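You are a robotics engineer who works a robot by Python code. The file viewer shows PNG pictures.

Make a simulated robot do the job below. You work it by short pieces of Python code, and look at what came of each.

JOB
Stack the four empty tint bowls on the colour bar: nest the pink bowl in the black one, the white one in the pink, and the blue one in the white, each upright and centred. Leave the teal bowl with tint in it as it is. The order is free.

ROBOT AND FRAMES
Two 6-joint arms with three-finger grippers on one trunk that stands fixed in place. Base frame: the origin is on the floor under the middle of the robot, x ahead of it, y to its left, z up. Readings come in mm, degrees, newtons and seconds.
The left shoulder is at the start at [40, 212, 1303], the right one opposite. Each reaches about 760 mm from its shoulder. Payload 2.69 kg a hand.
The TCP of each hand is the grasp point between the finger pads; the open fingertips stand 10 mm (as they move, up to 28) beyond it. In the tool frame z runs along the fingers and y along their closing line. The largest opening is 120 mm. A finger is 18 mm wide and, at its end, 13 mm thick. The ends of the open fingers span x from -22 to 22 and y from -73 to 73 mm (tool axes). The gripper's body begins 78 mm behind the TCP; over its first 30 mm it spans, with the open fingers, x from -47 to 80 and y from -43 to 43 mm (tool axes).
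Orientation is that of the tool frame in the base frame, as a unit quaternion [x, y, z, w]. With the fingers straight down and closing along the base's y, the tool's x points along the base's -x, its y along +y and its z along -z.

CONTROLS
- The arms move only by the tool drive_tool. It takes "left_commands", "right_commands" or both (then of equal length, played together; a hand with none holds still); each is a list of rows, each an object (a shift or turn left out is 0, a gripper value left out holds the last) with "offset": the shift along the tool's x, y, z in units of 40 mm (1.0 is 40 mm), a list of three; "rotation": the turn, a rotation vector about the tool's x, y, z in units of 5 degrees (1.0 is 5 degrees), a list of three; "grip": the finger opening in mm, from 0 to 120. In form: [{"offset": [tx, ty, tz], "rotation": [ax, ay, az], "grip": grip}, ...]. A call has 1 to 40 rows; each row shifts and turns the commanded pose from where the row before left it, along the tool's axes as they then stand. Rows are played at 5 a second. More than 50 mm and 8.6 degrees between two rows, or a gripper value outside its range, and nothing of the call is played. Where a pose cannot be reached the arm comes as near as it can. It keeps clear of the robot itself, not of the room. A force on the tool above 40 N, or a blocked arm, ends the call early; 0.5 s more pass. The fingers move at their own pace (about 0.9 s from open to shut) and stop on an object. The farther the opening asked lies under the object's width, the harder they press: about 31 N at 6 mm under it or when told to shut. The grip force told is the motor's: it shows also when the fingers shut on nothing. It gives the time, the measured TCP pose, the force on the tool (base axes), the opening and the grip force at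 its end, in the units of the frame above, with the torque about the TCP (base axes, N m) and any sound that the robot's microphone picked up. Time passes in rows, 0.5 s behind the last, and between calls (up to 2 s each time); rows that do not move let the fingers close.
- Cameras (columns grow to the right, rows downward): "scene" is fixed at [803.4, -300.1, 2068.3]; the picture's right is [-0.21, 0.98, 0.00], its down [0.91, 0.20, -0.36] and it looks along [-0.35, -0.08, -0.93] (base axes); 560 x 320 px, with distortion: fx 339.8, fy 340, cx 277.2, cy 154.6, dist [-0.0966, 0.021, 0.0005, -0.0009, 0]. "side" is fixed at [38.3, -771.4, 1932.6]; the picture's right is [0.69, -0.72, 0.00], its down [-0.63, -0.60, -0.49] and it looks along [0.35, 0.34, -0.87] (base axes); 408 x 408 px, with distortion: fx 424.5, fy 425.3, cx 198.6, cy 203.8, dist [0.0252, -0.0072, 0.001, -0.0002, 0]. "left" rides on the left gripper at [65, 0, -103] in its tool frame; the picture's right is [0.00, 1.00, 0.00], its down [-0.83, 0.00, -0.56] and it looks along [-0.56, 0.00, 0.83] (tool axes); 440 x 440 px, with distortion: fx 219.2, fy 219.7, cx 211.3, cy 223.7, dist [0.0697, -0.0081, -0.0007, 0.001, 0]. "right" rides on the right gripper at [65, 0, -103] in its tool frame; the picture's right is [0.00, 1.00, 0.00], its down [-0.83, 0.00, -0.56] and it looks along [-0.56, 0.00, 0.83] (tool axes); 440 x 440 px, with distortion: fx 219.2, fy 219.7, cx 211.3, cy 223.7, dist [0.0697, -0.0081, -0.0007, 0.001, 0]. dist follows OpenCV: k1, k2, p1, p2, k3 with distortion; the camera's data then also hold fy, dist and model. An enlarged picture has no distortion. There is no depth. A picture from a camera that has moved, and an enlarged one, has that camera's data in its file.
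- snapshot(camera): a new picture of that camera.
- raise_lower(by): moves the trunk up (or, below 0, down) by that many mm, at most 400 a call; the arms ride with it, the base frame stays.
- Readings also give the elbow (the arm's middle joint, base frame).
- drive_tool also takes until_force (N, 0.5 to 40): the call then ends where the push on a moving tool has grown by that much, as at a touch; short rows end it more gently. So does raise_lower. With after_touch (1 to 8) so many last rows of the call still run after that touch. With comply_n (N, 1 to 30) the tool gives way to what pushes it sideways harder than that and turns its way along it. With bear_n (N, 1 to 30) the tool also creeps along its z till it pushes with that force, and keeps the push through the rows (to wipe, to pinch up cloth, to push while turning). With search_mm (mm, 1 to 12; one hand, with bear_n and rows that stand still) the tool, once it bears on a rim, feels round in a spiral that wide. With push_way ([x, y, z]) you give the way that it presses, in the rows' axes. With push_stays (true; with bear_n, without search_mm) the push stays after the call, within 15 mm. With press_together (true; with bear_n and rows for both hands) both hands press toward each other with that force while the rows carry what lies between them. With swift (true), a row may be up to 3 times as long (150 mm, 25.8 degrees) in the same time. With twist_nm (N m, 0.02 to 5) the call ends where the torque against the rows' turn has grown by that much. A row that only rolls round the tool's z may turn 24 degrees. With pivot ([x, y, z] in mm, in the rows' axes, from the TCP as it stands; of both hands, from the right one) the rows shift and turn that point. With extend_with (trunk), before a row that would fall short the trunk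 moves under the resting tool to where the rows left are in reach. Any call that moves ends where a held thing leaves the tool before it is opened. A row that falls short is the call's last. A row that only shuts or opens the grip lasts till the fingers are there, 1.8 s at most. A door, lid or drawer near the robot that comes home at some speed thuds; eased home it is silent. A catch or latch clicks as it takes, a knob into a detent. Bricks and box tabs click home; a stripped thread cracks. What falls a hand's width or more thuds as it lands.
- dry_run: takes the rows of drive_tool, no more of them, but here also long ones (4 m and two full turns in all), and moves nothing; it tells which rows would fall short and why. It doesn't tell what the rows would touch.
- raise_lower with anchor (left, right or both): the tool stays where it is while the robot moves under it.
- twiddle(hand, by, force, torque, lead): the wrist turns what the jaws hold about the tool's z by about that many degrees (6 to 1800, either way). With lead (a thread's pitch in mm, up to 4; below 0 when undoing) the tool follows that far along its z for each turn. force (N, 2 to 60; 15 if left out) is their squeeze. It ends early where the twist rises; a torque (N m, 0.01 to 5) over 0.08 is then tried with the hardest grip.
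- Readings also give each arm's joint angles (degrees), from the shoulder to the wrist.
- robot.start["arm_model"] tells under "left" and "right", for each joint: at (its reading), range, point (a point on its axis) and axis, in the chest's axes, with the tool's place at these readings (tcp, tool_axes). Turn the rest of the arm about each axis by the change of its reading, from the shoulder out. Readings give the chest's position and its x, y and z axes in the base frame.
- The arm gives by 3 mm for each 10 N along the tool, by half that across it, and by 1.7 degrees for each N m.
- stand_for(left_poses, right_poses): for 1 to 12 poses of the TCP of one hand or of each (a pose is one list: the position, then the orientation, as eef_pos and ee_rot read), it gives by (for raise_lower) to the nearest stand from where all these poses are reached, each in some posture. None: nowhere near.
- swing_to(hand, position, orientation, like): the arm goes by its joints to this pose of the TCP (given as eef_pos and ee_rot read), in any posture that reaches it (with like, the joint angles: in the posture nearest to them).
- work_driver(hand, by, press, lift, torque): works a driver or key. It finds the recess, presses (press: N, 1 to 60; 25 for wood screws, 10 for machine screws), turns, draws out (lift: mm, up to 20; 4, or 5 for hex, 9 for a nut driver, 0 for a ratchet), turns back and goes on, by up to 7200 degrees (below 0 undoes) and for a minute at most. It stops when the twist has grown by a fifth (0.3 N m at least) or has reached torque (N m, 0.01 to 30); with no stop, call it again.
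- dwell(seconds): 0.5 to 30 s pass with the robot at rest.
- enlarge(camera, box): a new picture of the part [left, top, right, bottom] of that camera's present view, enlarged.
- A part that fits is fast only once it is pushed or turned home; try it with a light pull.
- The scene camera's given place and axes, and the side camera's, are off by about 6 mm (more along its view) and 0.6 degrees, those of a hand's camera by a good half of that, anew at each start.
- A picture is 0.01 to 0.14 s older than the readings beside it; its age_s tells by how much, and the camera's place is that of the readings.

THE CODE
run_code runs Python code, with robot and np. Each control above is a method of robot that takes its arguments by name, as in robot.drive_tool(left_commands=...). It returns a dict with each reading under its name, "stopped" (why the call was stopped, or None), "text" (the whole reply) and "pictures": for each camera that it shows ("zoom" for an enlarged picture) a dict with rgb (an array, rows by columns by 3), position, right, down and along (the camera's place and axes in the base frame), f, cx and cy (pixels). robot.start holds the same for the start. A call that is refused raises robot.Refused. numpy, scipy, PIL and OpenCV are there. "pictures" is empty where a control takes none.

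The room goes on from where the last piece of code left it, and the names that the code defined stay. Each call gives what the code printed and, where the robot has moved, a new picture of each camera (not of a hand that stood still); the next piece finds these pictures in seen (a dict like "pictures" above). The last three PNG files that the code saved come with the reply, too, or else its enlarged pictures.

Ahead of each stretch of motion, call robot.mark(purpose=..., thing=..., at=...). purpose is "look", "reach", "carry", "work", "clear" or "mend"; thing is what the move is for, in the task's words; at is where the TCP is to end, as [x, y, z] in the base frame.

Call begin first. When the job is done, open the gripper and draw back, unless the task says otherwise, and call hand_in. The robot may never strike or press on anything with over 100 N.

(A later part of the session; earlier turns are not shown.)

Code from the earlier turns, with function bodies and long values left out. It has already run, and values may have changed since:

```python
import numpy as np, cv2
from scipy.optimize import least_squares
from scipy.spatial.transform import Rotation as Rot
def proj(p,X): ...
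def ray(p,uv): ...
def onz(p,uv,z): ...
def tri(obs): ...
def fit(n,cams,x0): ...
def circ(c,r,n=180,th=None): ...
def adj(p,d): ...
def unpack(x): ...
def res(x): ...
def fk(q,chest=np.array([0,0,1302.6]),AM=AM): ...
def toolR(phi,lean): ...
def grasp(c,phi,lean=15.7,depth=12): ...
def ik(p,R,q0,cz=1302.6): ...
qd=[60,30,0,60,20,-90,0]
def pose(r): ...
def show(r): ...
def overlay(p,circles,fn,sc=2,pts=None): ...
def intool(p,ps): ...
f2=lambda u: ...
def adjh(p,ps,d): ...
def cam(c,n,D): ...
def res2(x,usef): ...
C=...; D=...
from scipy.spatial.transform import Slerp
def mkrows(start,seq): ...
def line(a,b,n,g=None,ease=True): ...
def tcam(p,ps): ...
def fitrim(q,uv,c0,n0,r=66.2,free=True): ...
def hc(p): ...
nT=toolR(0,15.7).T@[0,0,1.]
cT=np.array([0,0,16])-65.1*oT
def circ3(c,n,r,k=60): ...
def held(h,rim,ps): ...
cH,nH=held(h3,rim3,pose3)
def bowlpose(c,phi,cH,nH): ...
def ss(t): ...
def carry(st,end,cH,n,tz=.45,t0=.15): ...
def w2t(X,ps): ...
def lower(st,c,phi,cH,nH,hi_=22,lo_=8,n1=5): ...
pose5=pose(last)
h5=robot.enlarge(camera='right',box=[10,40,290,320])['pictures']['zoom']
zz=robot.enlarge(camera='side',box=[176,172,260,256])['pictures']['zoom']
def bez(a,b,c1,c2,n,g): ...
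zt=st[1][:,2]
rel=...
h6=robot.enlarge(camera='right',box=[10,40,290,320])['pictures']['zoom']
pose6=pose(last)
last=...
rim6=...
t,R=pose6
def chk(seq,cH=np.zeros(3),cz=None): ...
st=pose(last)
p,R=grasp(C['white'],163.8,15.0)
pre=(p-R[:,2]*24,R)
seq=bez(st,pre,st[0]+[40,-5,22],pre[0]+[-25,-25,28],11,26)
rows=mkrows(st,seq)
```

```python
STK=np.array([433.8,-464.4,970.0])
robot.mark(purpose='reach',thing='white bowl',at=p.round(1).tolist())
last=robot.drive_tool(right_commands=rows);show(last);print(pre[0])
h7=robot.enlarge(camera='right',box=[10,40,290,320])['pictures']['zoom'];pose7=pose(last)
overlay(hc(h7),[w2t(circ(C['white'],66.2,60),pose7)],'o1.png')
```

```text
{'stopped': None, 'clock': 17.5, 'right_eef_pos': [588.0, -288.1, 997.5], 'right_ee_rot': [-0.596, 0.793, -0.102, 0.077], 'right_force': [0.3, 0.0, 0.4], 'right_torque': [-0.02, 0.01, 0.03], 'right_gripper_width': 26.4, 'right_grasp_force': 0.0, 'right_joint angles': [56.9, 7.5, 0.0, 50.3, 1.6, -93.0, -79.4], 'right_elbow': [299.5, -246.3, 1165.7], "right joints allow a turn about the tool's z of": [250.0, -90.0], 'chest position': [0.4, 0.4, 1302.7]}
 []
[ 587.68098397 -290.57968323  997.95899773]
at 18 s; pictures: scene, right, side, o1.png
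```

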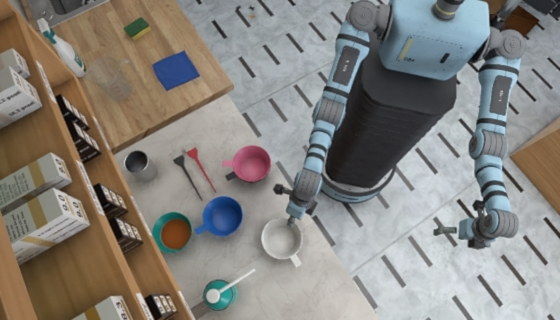

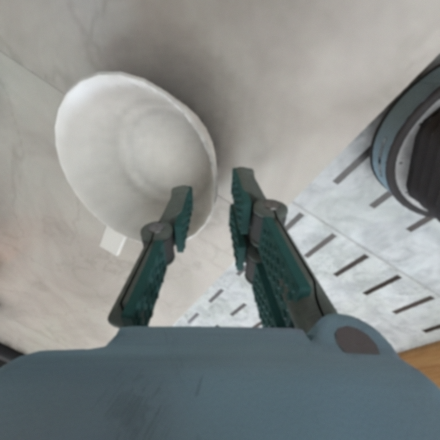

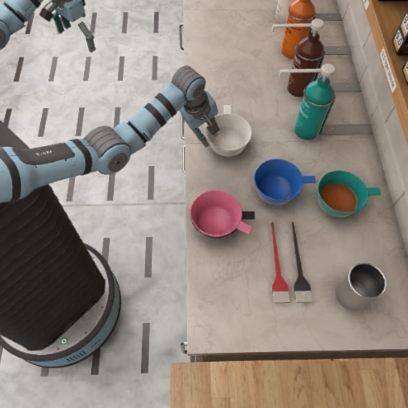

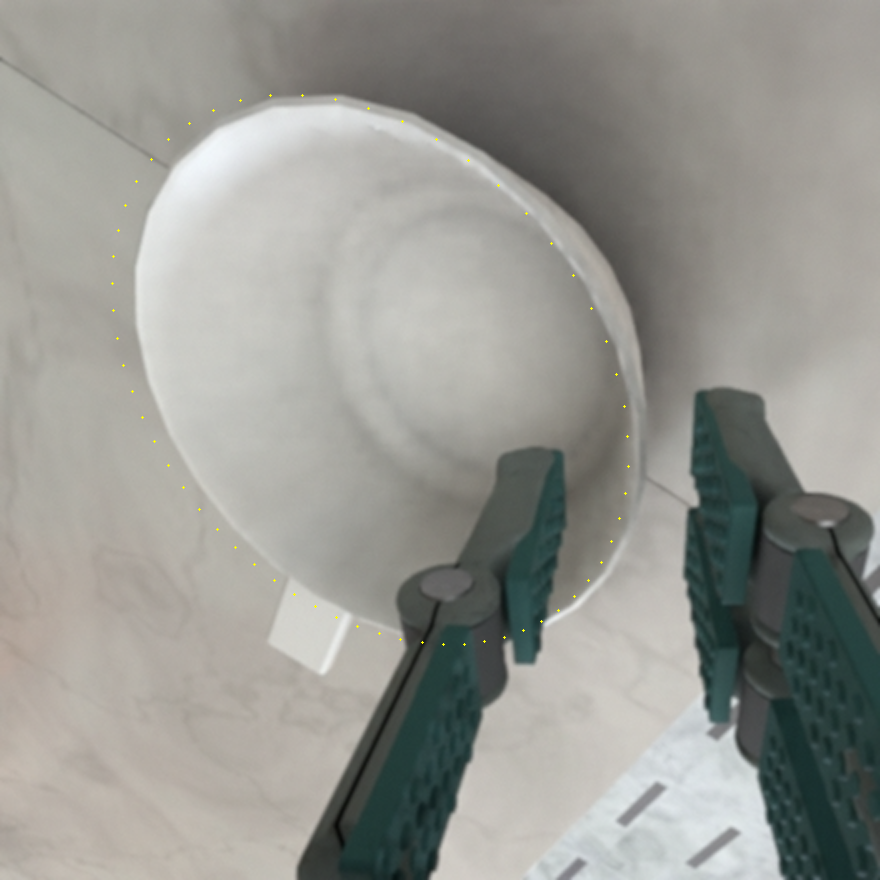

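```python
rim7=f2([(135,275),(146,215),(171,165),(215,122),(273,98),(340,94),(415,115),(485,157),(547,213),(597,283),(630,358),(645,425),(645,485),(632,540),(608,583),(578,610),(380,628),(350,615),(288,578),(232,529),(185,466),(151,392),(137,333)])
def measure(h,rim,ps,c0):
    t,R=ps
    for free in (1,0):
        c,n,e=fitrim(hc(h),rim,R.T@(c0-t),R.T@[0,0,1.],free=free)
        o=np.array([0,1.,0]);o-=n*(o@n);o/=np.linalg.norm(o)
        print((R@n).round(3),round(e,2),'rim mid in tool',(c+65.1*o).round(1),'world',(t+R@c).round(1))
    return c+65.1*o,e
m,e=measure(h7,rim7,pose7,C['white'])
d=m-[0,0.5,17];print(d)
if e<.8 and abs(d[0])<7 and abs(d[1])<8 and 18<d[2]<31:
    last=robot.drive_tool(right_commands=[{'offset':(d*w/40).tolist(),'grip':g} for w,g in ((.45,26),(.35,20),(.2,14))]+[{'grip':0},{'grip':0}]);show(last)
    h8=robot.enlarge(camera='right',box=[10,40,290,320])['pictures']['zoom'];pose8=pose(last)
    overlay(hc(h8),[circ3(cT,nT,66.2)],'o1.png')
```

```text
[ 0.008 -0.003  1.   ] 0.34 rim mid in tool [ 2.4  3.4 39.1] world [ 656.2 -310.3  958.3]
[0. 0. 1.] 0.37 rim mid in tool [ 2.2  3.6 40.1] world [ 656.4 -310.2  957.8]
[ 2.23432554  3.07269354 23.12748588]
{'stopped': None, 'clock': 19.2, 'right_eef_pos': [590.7, -291.7, 975.2], 'right_ee_rot': [-0.597, 0.792, -0.103, 0.083], 'right_force': [-1.0, 0.7, -0.9], 'right_mean force': [0.2, -0.16, 0.12], 'right_torque': [-0.02, 0.0, 0.02], 'right_gripper_width': 4.8, 'right_grasp_force': 29.7, 'right_joint angles': [56.1, 7.9, 0.0, 46.2, 2.3, -87.6, -79.8], 'right_elbow': [293.9, -252.5, 1163.8], "right joints allow a turn about the tool's z of": [250.0, -90.0], 'chest position': [0.1, 0.1, 1302.7]}
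 []
at 19 s; pictures: scene, right, side, o1.png
```

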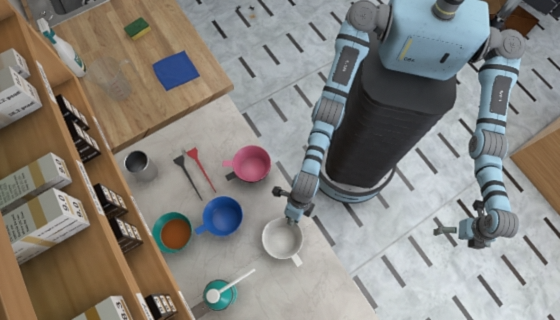

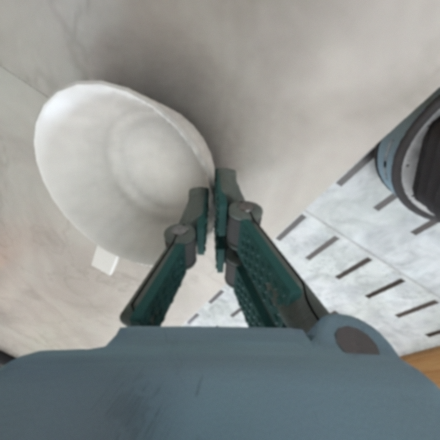

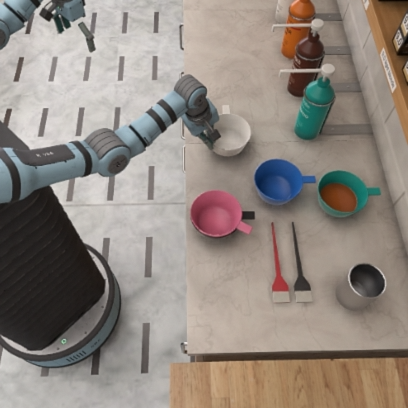

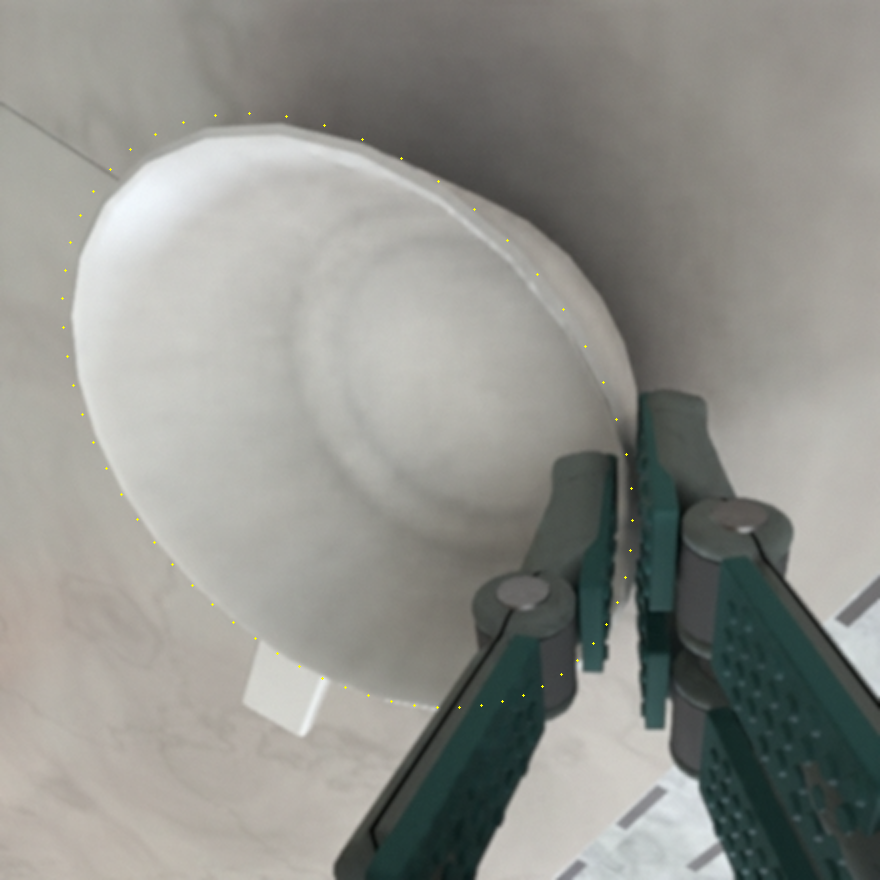

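```python
rim8=f2([(72,315),(79,255),(102,200),(147,155),(208,128),(283,124),(362,146),(440,187),(510,247),(567,318),(605,392),(385,700),(328,679),(260,641),(198,590),(140,520),(97,440),(77,375)])
cH,nH=held(h8,rim8,pose8)
st=pose(last)
for ph in (163.8,178.8):
    end=bowlpose(STK+[0,0,78],ph,cH,nH);seq=carry(st,end,cH,16);print(ph);chk(seq,cH)
```

```text
c [ -1.5 -63.1  36.1] n [ 0.012 -0.263 -0.965] world n [-0.004 -0.02   1.   ] tilt 1.2 err 0.14 rim at grip [-0.1 -0.3 19. ] world [ 658.8 -309.4  956.9]
163.8
[ 659. -309.  962.] [ 56.4   7.9   0.   46.4   2.2 -88.1 -79.8] 0.0
[ 659. -309.  974.] [ 57.    8.    0.   48.2   2.2 -90.4 -79.8] 0.0
[ 658. -310.  991.] [ 57.6   8.2   0.   51.    2.4 -93.8 -79.9] 0.0
[ 650. -315. 1010.] [ 57.1   9.2   0.   56.6   3.1 -98.9 -80.2] 0.0
[ 637. -324. 1028.] [  55.8   10.9    0.    63.6    4.6 -104.7  -80.5] 0.0
[ 620. -336. 1041.] [  53.8   13.3    0.    71.     6.9 -110.2  -80.5] 0.0
[ 599. -351. 1048.] [  50.9   16.6    0.    78.4   10.4 -114.7  -80. ] 0.0
[ 576. -367. 1048.] [  46.9   21.1    0.    83.4   15.6 -115.   -79. ] 10.7
[ 551. -383. 1048.] [  41.6   27.3    0.    90.    23.5 -115.   -76.3] 18.4
[ 527. -401. 1048.] [  35.9   34.8    0.    97.2   32.9 -115.   -71.6] 18.9
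[ 503. -417. 1048.] [  31.5   41.7    0.   102.6   40.8 -115.   -67.1] 12.7
[ 481. -432. 1048.] [  28.6   47.     0.   105.9   46.4 -115.   -63.8] 2.9
[ 462. -445. 1048.] [  24.1   53.8    0.   108.4   53.  -111.2  -60.5] 0.0
[ 447. -455. 1048.] [  18.8   61.1    0.   110.3   59.2 -105.2  -57.5] 0.0
[ 437. -462. 1048.] [ 14.3  66.9   0.  111.4  63.7 -99.6 -55.4] 0.0
[ 434. -464. 1048.] [ 12.3  69.4   0.  111.8  65.4 -97.1 -54.6] 0.0
178.8
[ 659. -309.  962.] [ 56.4   7.9   0.   46.4   2.2 -88.1 -79.8] 0.0
[ 659. -309.  974.] [ 57.    8.    0.   48.2   2.2 -90.4 -79.8] 0.0
[ 658. -310.  991.] [ 57.6   8.2   0.   51.    2.4 -93.8 -80. ] 0.0
[ 650. -315. 1010.] [ 57.1   9.3   0.   56.6   3.4 -98.9 -80.8] 0.0
[ 637. -324. 1028.] [  55.7   11.3    0.    63.7    5.3 -104.7  -81.9] 0.0
[ 620. -336. 1041.] [  53.6   14.2    0.    71.2    8.4 -110.1  -83. ] 0.0
[ 599. -351. 1048.] [  50.6   18.     0.    78.4   12.8 -114.3  -83.6] 0.0
[ 576. -367. 1048.] [  46.5   23.2    0.    83.8   19.2 -115.   -83.7] 7.6
[ 551. -383. 1048.] [  41.4   29.9    0.    90.1   27.9 -115.   -82.3] 12.2
[ 527. -401. 1048.] [  36.4   37.2    0.    96.    37.1 -115.   -79.8] 9.2
[ 503. -417. 1048.] [  33.    43.5    0.    99.9   44.3 -115.   -77.9] 0.3
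[ 481. -432. 1048.] [  27.4   51.8    0.   102.7   53.2 -110.1  -75.9] 0.0
[ 462. -445. 1048.] [  21.    60.5    0.   104.7   61.3 -103.1  -74.4] 0.0
[ 447. -455. 1048.] [ 13.9  69.2   0.  105.9  68.5 -94.6 -73.4] 0.0
[ 437. -462. 1048.] [  6.7  77.4   0.  106.5  74.5 -85.6 -72.6] 0.0
[ 434. -464. 1048.] [  2.4  81.9   0.  106.7  77.6 -80.3 -72.1] 0.0
at 19 s; pictures: none, as the robot has not moved
```

```python
def addlean(seq,amp,t0=.15):
    n=len(seq);out=[]
    for i,(p,R,g) in enumerate(seq):
        u=ss(((i+1)/n-t0)/(1-t0));a=amp*np.sin(np.pi*u)
        out.append((p,R@(toolR(0,15).T@toolR(0,15+a)),g))
    return out
PH=163.8-1.3
end=bowlpose(STK+[0,0,78],PH,cH,nH);seq=addlean(carry(st,end,cH,17),7);chk(seq,cH)
rows=mkrows(st,seq);dr=robot.dry_run(right_commands=rows)['text'];print(dr)
if 'every row' in dr:
    robot.mark(purpose='carry',thing='white bowl',at=bowlpose(STK+[0,0,11],PH,cH,nH)[0].round(1).tolist())
    last=robot.drive_tool(right_commands=rows);show(last);print(end[0])
    h9=robot.enlarge(camera='right',box=[10,40,290,320])['pictures']['zoom']; pose9=pose(last)
    overlay(hc(h9),[circ3(cH,nH,66.2),w2t(circ(STK,66.2,60),pose9)],'o1.png')
    zz=robot.enlarge(camera='scene',box=[180,120,320,200])['pictures']['zoom']
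    overlay(adj(zz,D['scene']),[circ(STK,66.2,60),pose9[0]+circ3(cH,nH,66.2)@pose9[1].T],'o2.png')
```

```text
[ 659. -309.  961.] [ 56.4   7.9   0.   46.3   2.2 -88.  -79.8] 0.0
[ 659. -309.  972.] [ 56.9   8.    0.   48.    2.2 -90.1 -79.8] 0.0
[ 658. -310.  988.] [ 57.5   8.1   0.   50.4   2.3 -93.1 -79.9] 0.0
[ 653. -314. 1006.] [ 56.7   8.9   0.   56.3   2.8 -97.6 -80. ] 0.0
[ 642. -321. 1025.] [  54.7   10.3    0.    64.4    3.9 -102.7  -80. ] 0.0
[ 627. -332. 1041.] [  52.    12.4    0.    73.2    5.8 -107.5  -79.8] 0.0
[ 609. -345. 1052.] [  48.6   15.4    0.    81.8    8.8 -111.3  -78.9] 0.0
[ 588. -359. 1055.] [  44.4   19.3    0.    89.7   13.  -113.6  -77.2] 0.0
[ 566. -375. 1056.] [  40.1   24.2    0.    96.5   18.5 -115.   -74.5] 0.0
[ 543. -391. 1057.] [  35.8   30.2    0.   101.9   25.6 -115.   -70.8] 1.8
[ 520. -407. 1056.] [  32.1   36.5    0.   106.1   32.8 -115.   -66.8] 0.2
[ 497. -422. 1055.] [  28.3   43.4    0.   108.8   40.5 -113.4  -62.8] 0.0
[ 477. -436. 1053.] [  24.6   50.2    0.   110.5   47.8 -110.7  -59.4] 0.0
[ 460. -447. 1051.] [  20.8   56.7    0.   111.4   54.2 -107.1  -56.7] 0.0
[ 446. -456. 1049.] [  17.1   62.4    0.   111.9   59.4 -103.3  -54.9] 0.0
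[ 437. -462. 1048.] [  14.3   66.6    0.   112.    63.  -100.   -53.7] 0.0
[ 434. -464. 1048.] [ 13.1  68.2   0.  112.1  64.3 -98.6 -53.3] 0.0
right hand would fall short: row 10, 11, 12 (row 10: joint 5 at its end (1 is at the shoulder); short by 29.0 mm and 0.0 degrees; another posture of the arm reaches the last pose; with extend_with the robot looks for a place from which the rows are in reach)
at 19 s; pictures: scene, side
```

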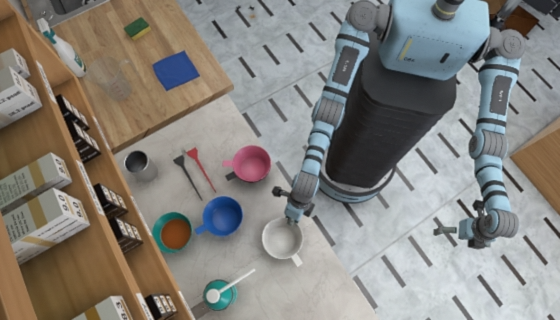

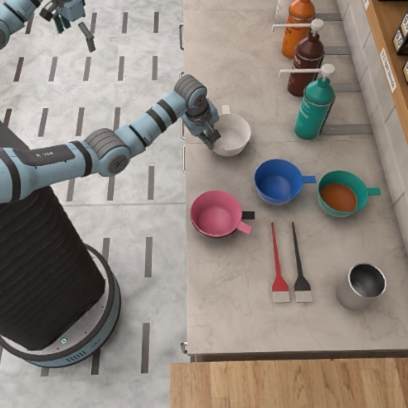

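```python
end=bowlpose(STK+[0,0,75],PH,cH,nH);seq=addlean(carry(st,end,cH,17,tz=.62),10);chk(seq,cH)
rows=mkrows(st,seq);dr=robot.dry_run(right_commands=rows)['text'];print(dr)
if 'every row' in dr:
    robot.mark(purpose='carry',thing='white bowl',at=bowlpose(STK+[0,0,11],PH,cH,nH)[0].round(1).tolist())
    last=robot.drive_tool(right_commands=rows);show(last);print(end[0])
    h9=robot.enlarge(camera='right',box=[10,40,290,320])['pictures']['zoom']; pose9=pose(last)
    overlay(hc(h9),[circ3(cH,nH,66.2),w2t(circ(STK,66.2,60),pose9)],'o1.png')
    zz=robot.enlarge(camera='scene',box=[180,120,320,200])['pictures']['zoom']
    overlay(adj(zz,D['scene']),[circ(STK,66.2,60),pose9[0]+circ3(cH,nH,66.2)@pose9[1].T],'o2.png')
```

```text
[ 659. -309.  959.] [ 56.3   7.9   0.   46.    2.2 -87.6 -79.8] 0.0
[ 659. -309.  965.] [ 56.6   7.9   0.   47.    2.2 -88.8 -79.8] 0.0
[ 658. -310.  974.] [ 56.7   8.1   0.   48.8   2.3 -90.7 -79.8] 0.0
[ 653. -314.  986.] [ 54.9   8.8   0.   55.    2.8 -94.3 -79.8] 0.0
[ 642. -321. 1000.] [ 51.7  10.1   0.   64.    4.  -98.7 -79.7] 0.0
[ 628. -332. 1015.] [  48.    12.3    0.    73.8    5.8 -102.9  -79.3] 0.0
[ 609. -345. 1030.] [  44.2   15.4    0.    83.4    8.7 -106.6  -78.3] 0.0
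[ 589. -359. 1043.] [  40.4   19.5    0.    92.1   12.9 -109.6  -76.4] 0.0
[ 566. -375. 1052.] [  36.7   24.6    0.    99.4   18.5 -111.6  -73.4] 0.0
[ 543. -391. 1057.] [  33.1   30.8    0.   104.9   25.3 -112.4  -69.5] 0.0
[ 520. -407. 1057.] [  29.3   37.6    0.   108.7   32.8 -111.8  -65.3] 0.0
[ 498. -422. 1055.] [  25.8   44.6    0.   111.    40.6 -110.2  -61.3] 0.0
[ 477. -436. 1052.] [  22.3   51.4    0.   112.    47.9 -107.8  -58.1] 0.0
[ 460. -447. 1049.] [  19.    57.7    0.   112.4   54.2 -104.9  -55.9] 0.0
[ 446. -456. 1047.] [  15.9   62.9    0.   112.3   59.3 -101.8  -54.4] 0.0
[ 437. -462. 1046.] [ 13.6  66.6   0.  112.1  62.7 -99.2 -53.6] 0.0
[ 434. -464. 1045.] [ 12.6  68.    0.  112.   64.  -98.2 -53.4] 0.0
every row is in reach
{'stopped': None, 'clock': 23.1, 'right_eef_pos': [365.6, -442.3, 1065.8], 'right_ee_rot': [-0.586, 0.8, -0.11, 0.069], 'right_force': [-0.4, 0.8, -0.2], 'right_torque': [-0.04, -0.01, -0.01], 'right_gripper_width': 4.8, 'right_grasp_force': 29.0, 'right_joint angles': [13.6, 67.5, 0.0, 112.8, 63.7, -100.1, -52.9], 'right_elbow': [90.7, -481.9, 1199.7], "right joints allow a turn about the tool's z of": [220.0, -120.0], 'chest position': [0.3, -0.2, 1302.7]}
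 []
[ 366.32038252 -444.49827283 1063.25745142]
at 23 s; pictures: scene, right, side, o1.png, o2.png
```

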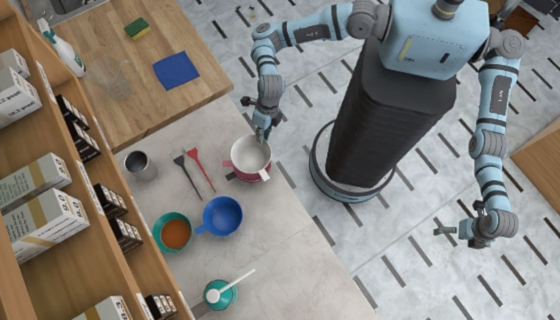

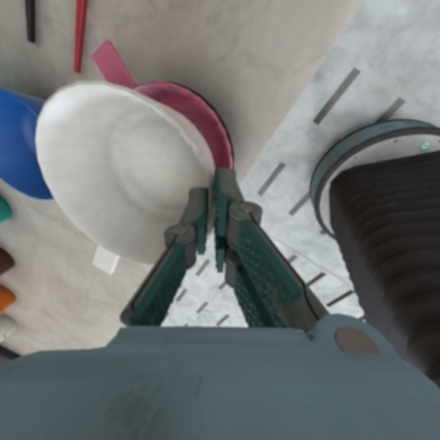

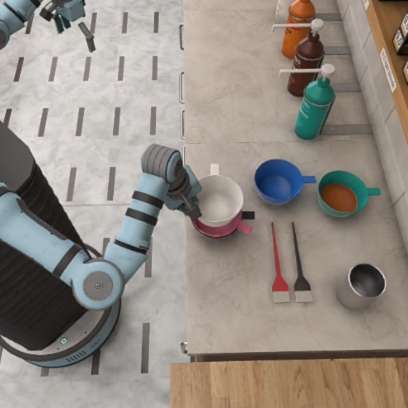

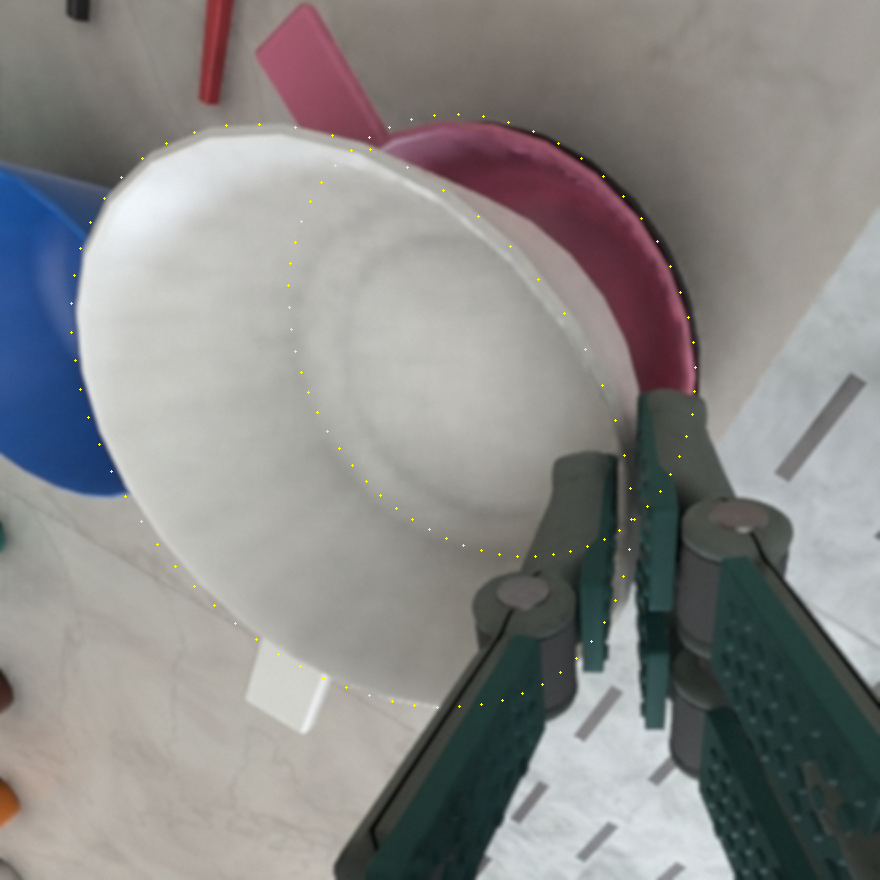

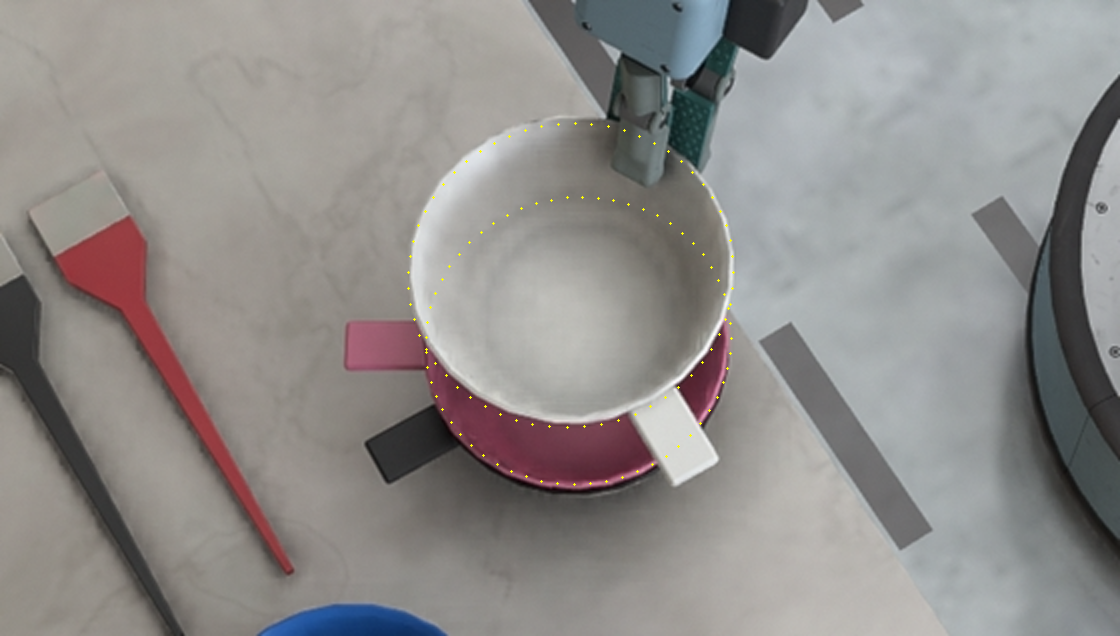

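```python
rim9=f2([(76,315),(83,255),(106,200),(151,156),(212,129),(286,125),(365,147),(442,188),(511,248),(568,319),(606,392),(385,697),(329,676),(263,638),(201,588),(143,519),(101,440),(81,375)])
cH,nH=held(h9,rim9,pose9)
def lowerrim(h,ps,uv,c0):
    q=hc(h);d=ray(q,uv)@ps[1].T;o=ps[0]+ps[1]@q['position'];X=o+d*((c0[2]-o[2])/d[:,2])[:,None]
    s=least_squares(lambda x:np.linalg.norm(X[:,:2]-x,axis=1)-66.2,c0[:2]);print('lower',s.x,np.std(s.fun));return np.r_[s.x,c0[2]]
tg=lowerrim(h9,pose9,f2([(392,137),(430,124),(475,121),(520,131),(565,153),(608,186),(645,226),(673,277),(690,330),(695,380)]),STK)
if np.linalg.norm(tg-STK)<5:
    last=robot.drive_tool(right_commands=lower(pose(last),tg,PH,cH,nH,hi_=21,lo_=7),until_force=2.5);show(last)
    pose10=pose(last);print(pose10[0]+pose10[1]@cH-tg)
    h10=robot.enlarge(camera='right',box=[10,40,290,320])['pictures']['zoom']
    overlay(hc(h10),[circ3(cH,nH,66.2),w2t(circ(tg,66.2,60),pose10)],'o1.png')
    overlay(robot.enlarge(camera='side',box=[176,172,260,256])['pictures']['zoom'],[],'o2.png')
```

```text
c [ -1.7 -63.   37.2] n [ 0.009 -0.264 -0.965] world n [0.01  0.007 1.   ] tilt 0.7 err 0.2 rim at grip [-0.1 -0.2 20. ] world [ 433.1 -462.4 1046. ]
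lower [ 433.85505428 -462.67706504] 0.28293157218317827
{'stopped': "stopped in row 12 (right hand): the force on the tool changed by as much as was asked; the commanded pose now lies on the row's line, as far along as the tool got", 'clock': 27.2, 'right_eef_pos': [365.5, -443.8, 999.7], 'right_ee_rot': [-0.586, 0.799, -0.113, 0.076], 'right_force': [0.5, 0.4, 0.2], 'right_torque': [-0.01, -0.02, 0.0], 'right_gripper_width': 4.8, 'right_grasp_force': 28.7, 'right_joint angles': [4.5, 62.3, 0.0, 109.5, 55.6, -90.7, -56.0], 'right_elbow': [77.2, -470.8, 1165.5], "right joints allow a turn about the tool's z of": [220.0, -110.0], 'chest position': [-0.1, 0.1, 1302.7]}
clock: 27.2
left_eef_pos: [552.2, 212.5, 1045.2]
left_ee_rot: [0.0, 1.0, 0.0, 0.0]
left_force: [-0.9, 0.4, 0.3]
left_torque: [-0.02, -0.01, 0.0]
left_gripper_width: 120.0
left_grasp_force: 0.0
left_joint angles: [65.7, 0.0, 0.0, 45.0, 0.0, -110.7, 0.0]
left_elbow: [318.2, 212.9, 1207.6]
right_eef_po []
[-0.53312558 -0.99028074 10.85027209]
at 27 s; pictures: scene, right, side, o1.png, o2.png
```

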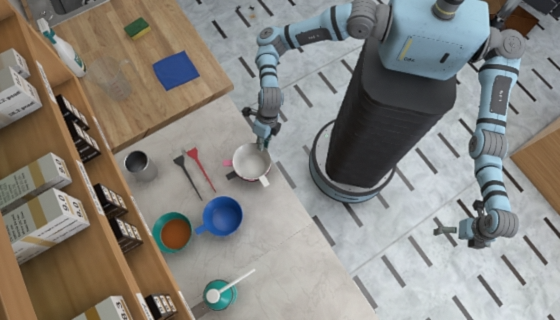

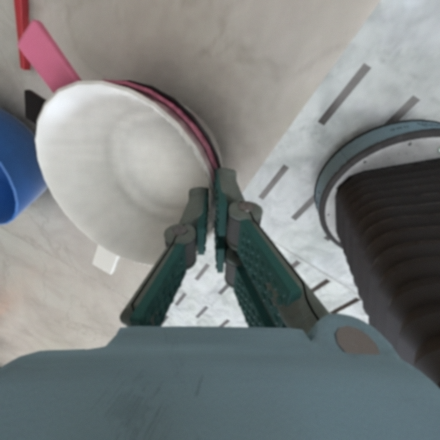

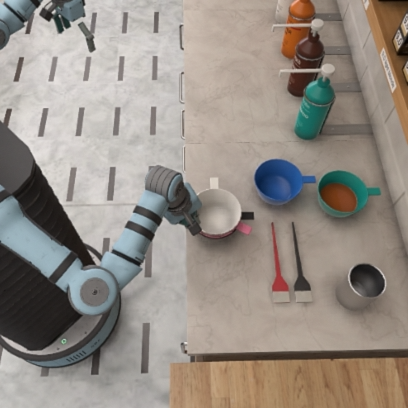

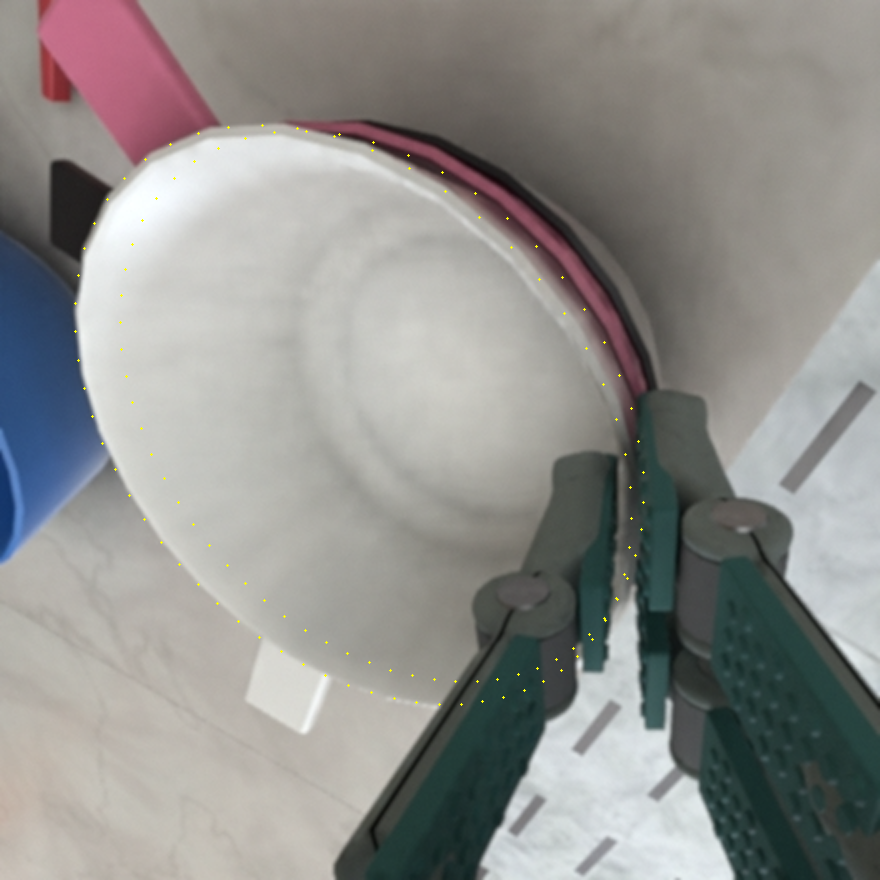

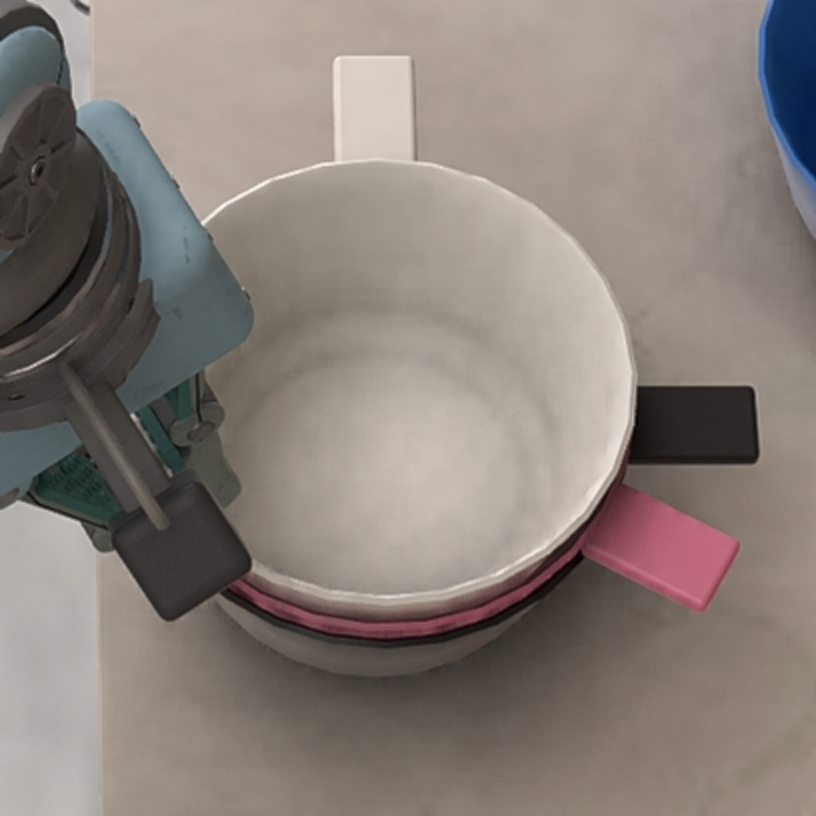

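```python
st=pose(last);zt=st[1][:,2]
rel=[(st[0]-zt*1.5,st[1],26),(st[0]-zt*2,st[1],26),(st[0]-zt*3,st[1],26),(st[0]-zt*11,st[1],26),(st[0]-zt*24,st[1],26)]
CB=C['blue']+[-3,1,-1]
for ph,ln in ((149.5,21),(149.5,23),(164.5,21),(164.5,23),(149.5,25)):
    p,R=grasp(CB,ph,ln);pre=(p-R[:,2]*24,R)
    s1=rel[-1][:2]
    seq=bez(s1,pre,s1[0]+[30,-8,25],pre[0]+[-40,15,35],11,26)
    print(ph,ln,ik(p,R,qd),robot.dry_run(right_commands=mkrows(st,rel+seq+[(p+R[:,2]*3,R,26)]))['text'])
```

```text
149.5 21 (array([ 58.8,  26.3,   0. ,  32.2,  10.2, -72.9, -81.2]), 0.0) every row is in reach
149.5 23 (array([ 54.8,  26.7,   0. ,  39.2,  11.1, -74.1, -79.7]), 0.0) every row is in reach
164.5 21 (array([  60.3,   30.4,    0. ,   27.2,   18.8,  -70.4, -102. ]), 0.0) every row is in reach
164.5 23 (array([ 55.3,  31.1,   0. ,  35.5,  21. , -72. , -99.9]), 0.0) every row is in reach
149.5 25 (array([ 51.5,  26.9,   0. ,  44.7,  11.6, -74.4, -78.2]), 0.0) every row is in reach
at 27 s; pictures: scene, side
```

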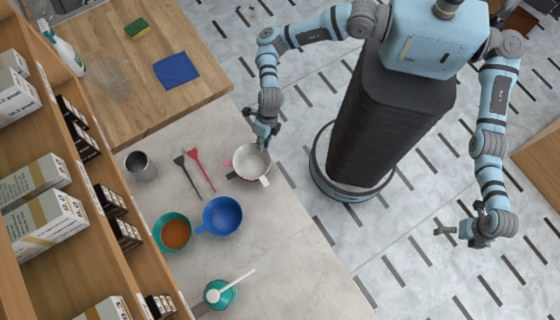

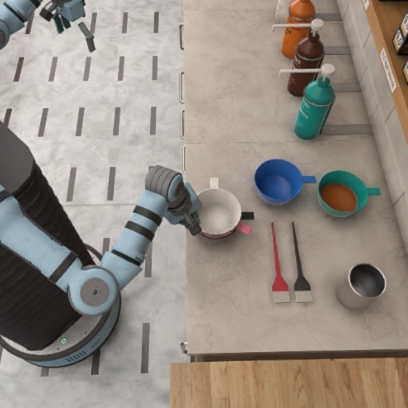

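```python
p,R=grasp(CB,149.5,19.5);pre=(p-R[:,2]*24,R)
def toblue(s1): return bez(s1,pre,s1[0]+[25,-8,22],pre[0]+[-18,8,55],12,26)
seq=toblue(rel[-1][:2])
tips=np.array([[x,y,28] for x in(-22,22) for y in(-26,26)])
for p_,R_,_ in seq:
    X=p_+tips@R_.T;print(X[:,2].min().round(),np.linalg.norm(X[:,:2]-tg[:2],axis=1).min().round(),end=' | ')
dr=robot.dry_run(right_commands=mkrows(st,rel+seq+[(p+R[:,2]*3,R,26)]))['text'];print(dr)
if 'every row' in dr:
    robot.mark(purpose='clear',thing='white bowl',at=rel[-1][0].round(1).tolist())
    last=robot.drive_tool(right_commands=mkrows(st,rel));show(last)
    h11=robot.enlarge(camera='right',box=[10,40,290,320])['pictures']['zoom'];pose11=pose(last)
    overlay(hc(h11),[w2t(circ(tg+[0,0,10],66.2,60),pose11)],'o2.png')
    if not last['stopped'] and last['right_gripper_width']>20:
        st=pose(last)
        robot.mark(purpose='reach',thing='blue bowl',at=p.round(1).tolist())
        last=robot.drive_tool(right_commands=mkrows(st,toblue(st)));show(last);print(pre[0])
        h12=robot.enlarge(camera='right',box=[10,40,290,320])['pictures']['zoom'];pose12=pose(last)
        overlay(hc(h12),[w2t(circ(CB,66.2,60),pose12)],'o1.png')
```

```text
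994.0 41.0 | 998.0 30.0 | 1001.0 22.0 | 1003.0 23.0 | 1004.0 19.0 | 1004.0 10.0 | 1001.0 29.0 | 997.0 50.0 | 992.0 69.0 | 984.0 85.0 | 973.0 97.0 | 961.0 105.0 | every row is in reach
{'stopped': None, 'clock': 28.7, 'right_eef_pos': [360.4, -441.2, 1023.4], 'right_ee_rot': [-0.586, 0.799, -0.113, 0.076], 'right_force': [-0.5, -0.4, 0.3], 'right_torque': [0.02, -0.01, 0.03], 'right_gripper_width': 26.3, 'right_grasp_force': 0.1, 'right_joint angles': [4.1, 67.6, 0.0, 112.7, 60.5, -90.4, -52.2], 'right_elbow': [75.6, -483.3, 1191.9], "right joints allow a turn about the tool's z of": [220.0, -120.0], 'chest position': [-0.1, 0.1, 1302.7]}
 []
{'stopped': None, 'clock': 31.6, 'right_eef_pos': [560.4, -474.1, 995.3], 'right_ee_rot': [-0.492, 0.855, -0.142, 0.083], 'right_force': [0.0, 0.0, 0.8], 'right_torque': [-0.01, 0.0, 0.01], 'right_gripper_width': 26.3, 'right_grasp_force': 0.0, 'right_joint angles': [58.1, 27.3, 0.0, 39.4, 11.4, -81.4, -80.9], 'right_elbow': [275.6, -343.4, 1189.8], "right joints allow a turn about the tool's z of": [250.0, -90.0], 'chest position': [0.4, -0.1, 1302.7]}
 []
[ 560.48265271 -474.53192336  996.02762432]
at 32 s; pictures: scene, right, side, o2.png, o1.png
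```

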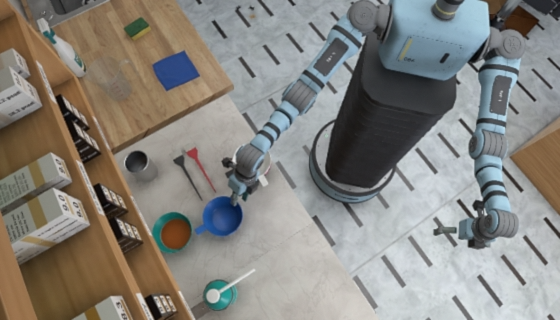

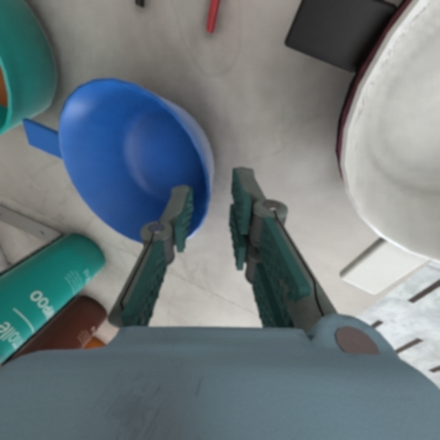

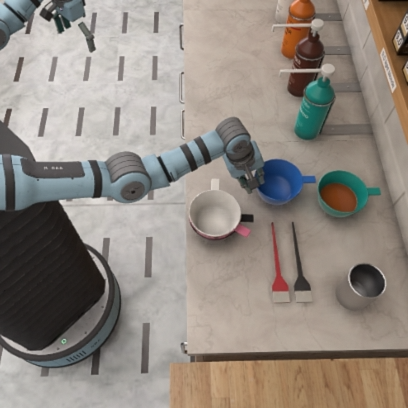

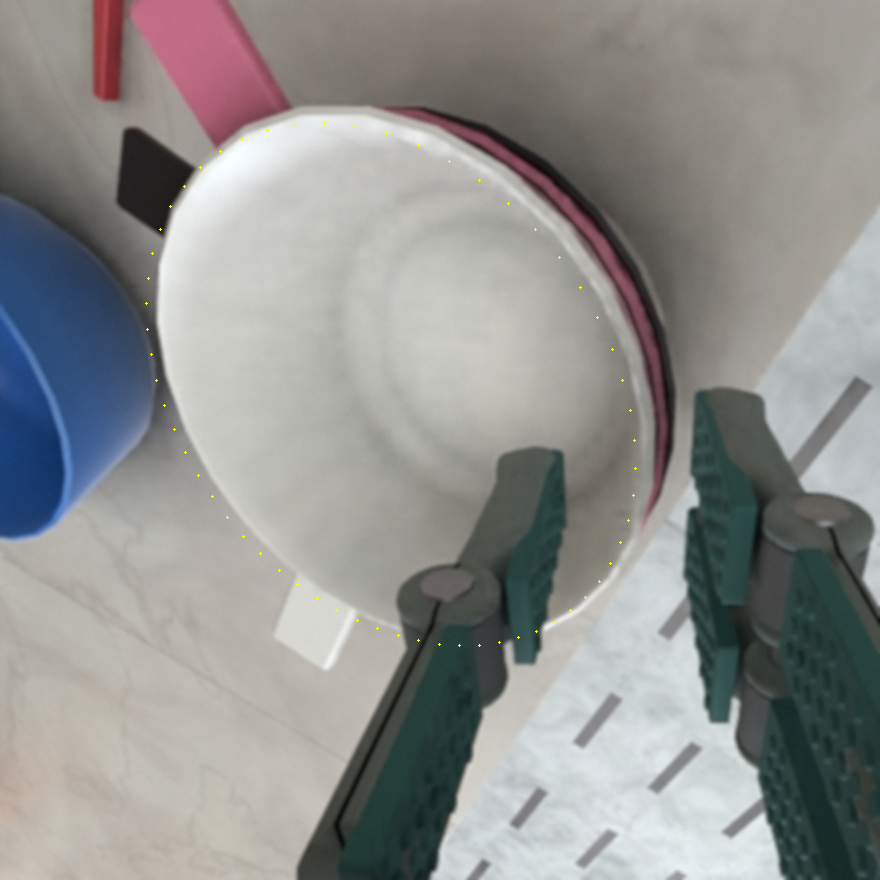

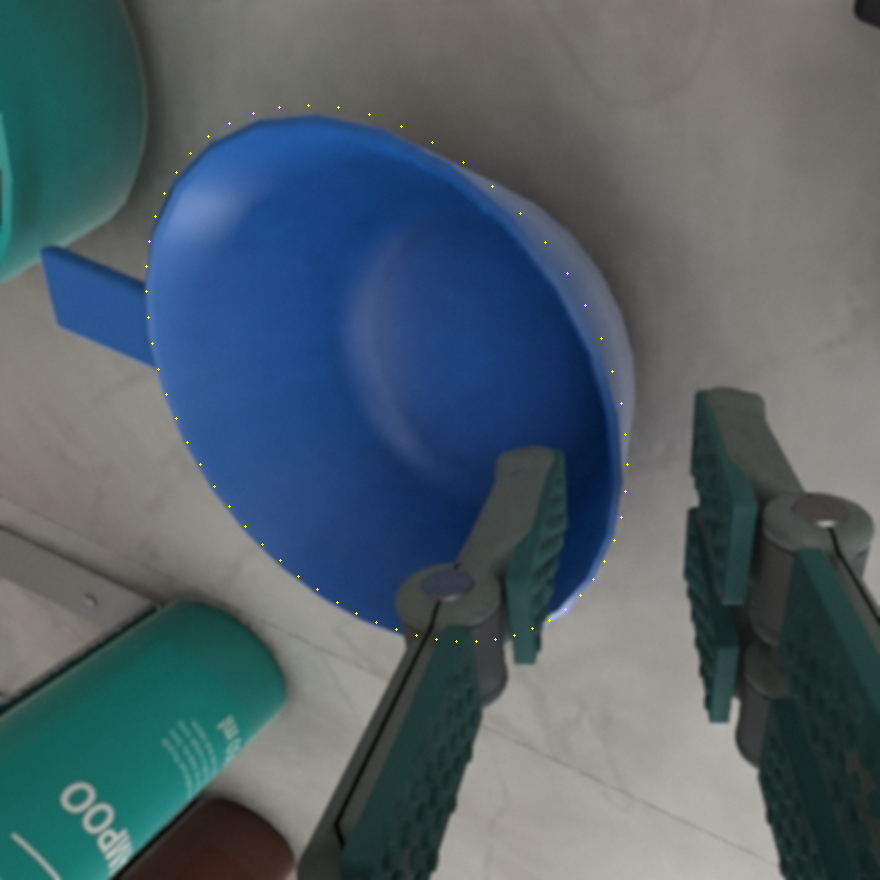

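```python
rim11=f2([(157,275),(166,220),(195,168),(240,128),(298,107),(365,106),(435,125),(502,166),(563,222),(608,288),(640,360),(654,432),(650,495),(635,548),(610,588),(578,614),(385,628),(354,612),(298,577),(245,525),(200,462),(171,395),(159,335)])
t,R=pose11
for free in (1,0):
    c,n,e=fitrim(hc(h11),rim11,R.T@(tg-t),R.T@[0,0,1.],free=free);print((t+R@c).round(1),(R@n).round(3),e)
STK2=t+R@c
rim12=f2([(144,290),(150,228),(170,178),(205,142),(255,120),(320,115),(390,131),(458,169),(520,224),(568,290),(603,362),(619,430),(622,490),(613,545),(595,585),(568,612),(375,627),(325,600),(272,558),(222,503),(182,438),(156,367)])
m,e=measure(h12,rim12,pose12,CB)
d=m-[0,-0.5,15.5];print(d)
if e<.8 and abs(d[0])<7 and abs(d[1])<8 and 18<d[2]<31:
    last=robot.drive_tool(right_commands=[{'offset':(d*w/40).tolist(),'grip':g} for w,g in ((.45,26),(.35,20),(.2,14))]+[{'grip':0},{'grip':0}]);show(last)
    h13=robot.enlarge(camera='right',box=[10,40,290,320])['pictures']['zoom'];pose13=pose(last)
    overlay(hc(h13),[circ3(cT,nT,66.2)],'o1.png')
    zz=robot.enlarge(camera='side',box=[176,140,336,300])['pictures']['zoom']
    overlay(adj(zz,D['side']),[circ(STK2,66.2,60)],'o2.png')
```

```text
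[ 427.8 -464.2  982.2] [ 0.008 -0.011  1.   ] 0.21571506350232306
[ 427.9 -463.9  981.8] [0. 0. 1.] 0.3208889290782427
[ 0.013 -0.     1.   ] 0.23 rim mid in tool [-0.4 -1.7 37. ] world [ 628.6 -513.4  960.1]
[0. 0. 1.] 0.35 rim mid in tool [-0.5 -1.6 38.8] world [ 629.2 -513.4  959.1]
[-0.49220625 -1.144045   23.34397286]
{'stopped': None, 'clock': 33.3, 'right_eef_pos': [568.1, -478.9, 972.1], 'right_ee_rot': [-0.49, 0.856, -0.145, 0.081], 'right_force': [-0.4, 0.4, -0.5], 'right_mean force': [-0.04, -0.11, -0.08], 'right_torque': [0.01, 0.04, -0.01], 'right_gripper_width': 3.0, 'right_grasp_force': 27.7, 'right_joint angles': [64.1, 25.9, 0.0, 22.6, 8.5, -70.1, -82.9], 'right_elbow': [288.9, -340.8, 1212.6], "right joints allow a turn about the tool's z of": [250.0, -90.0], 'chest position': [0.2, -0.1, 1302.7]}
 []
at 33 s; pictures: scene, right, side, o1.png, o2.png
```

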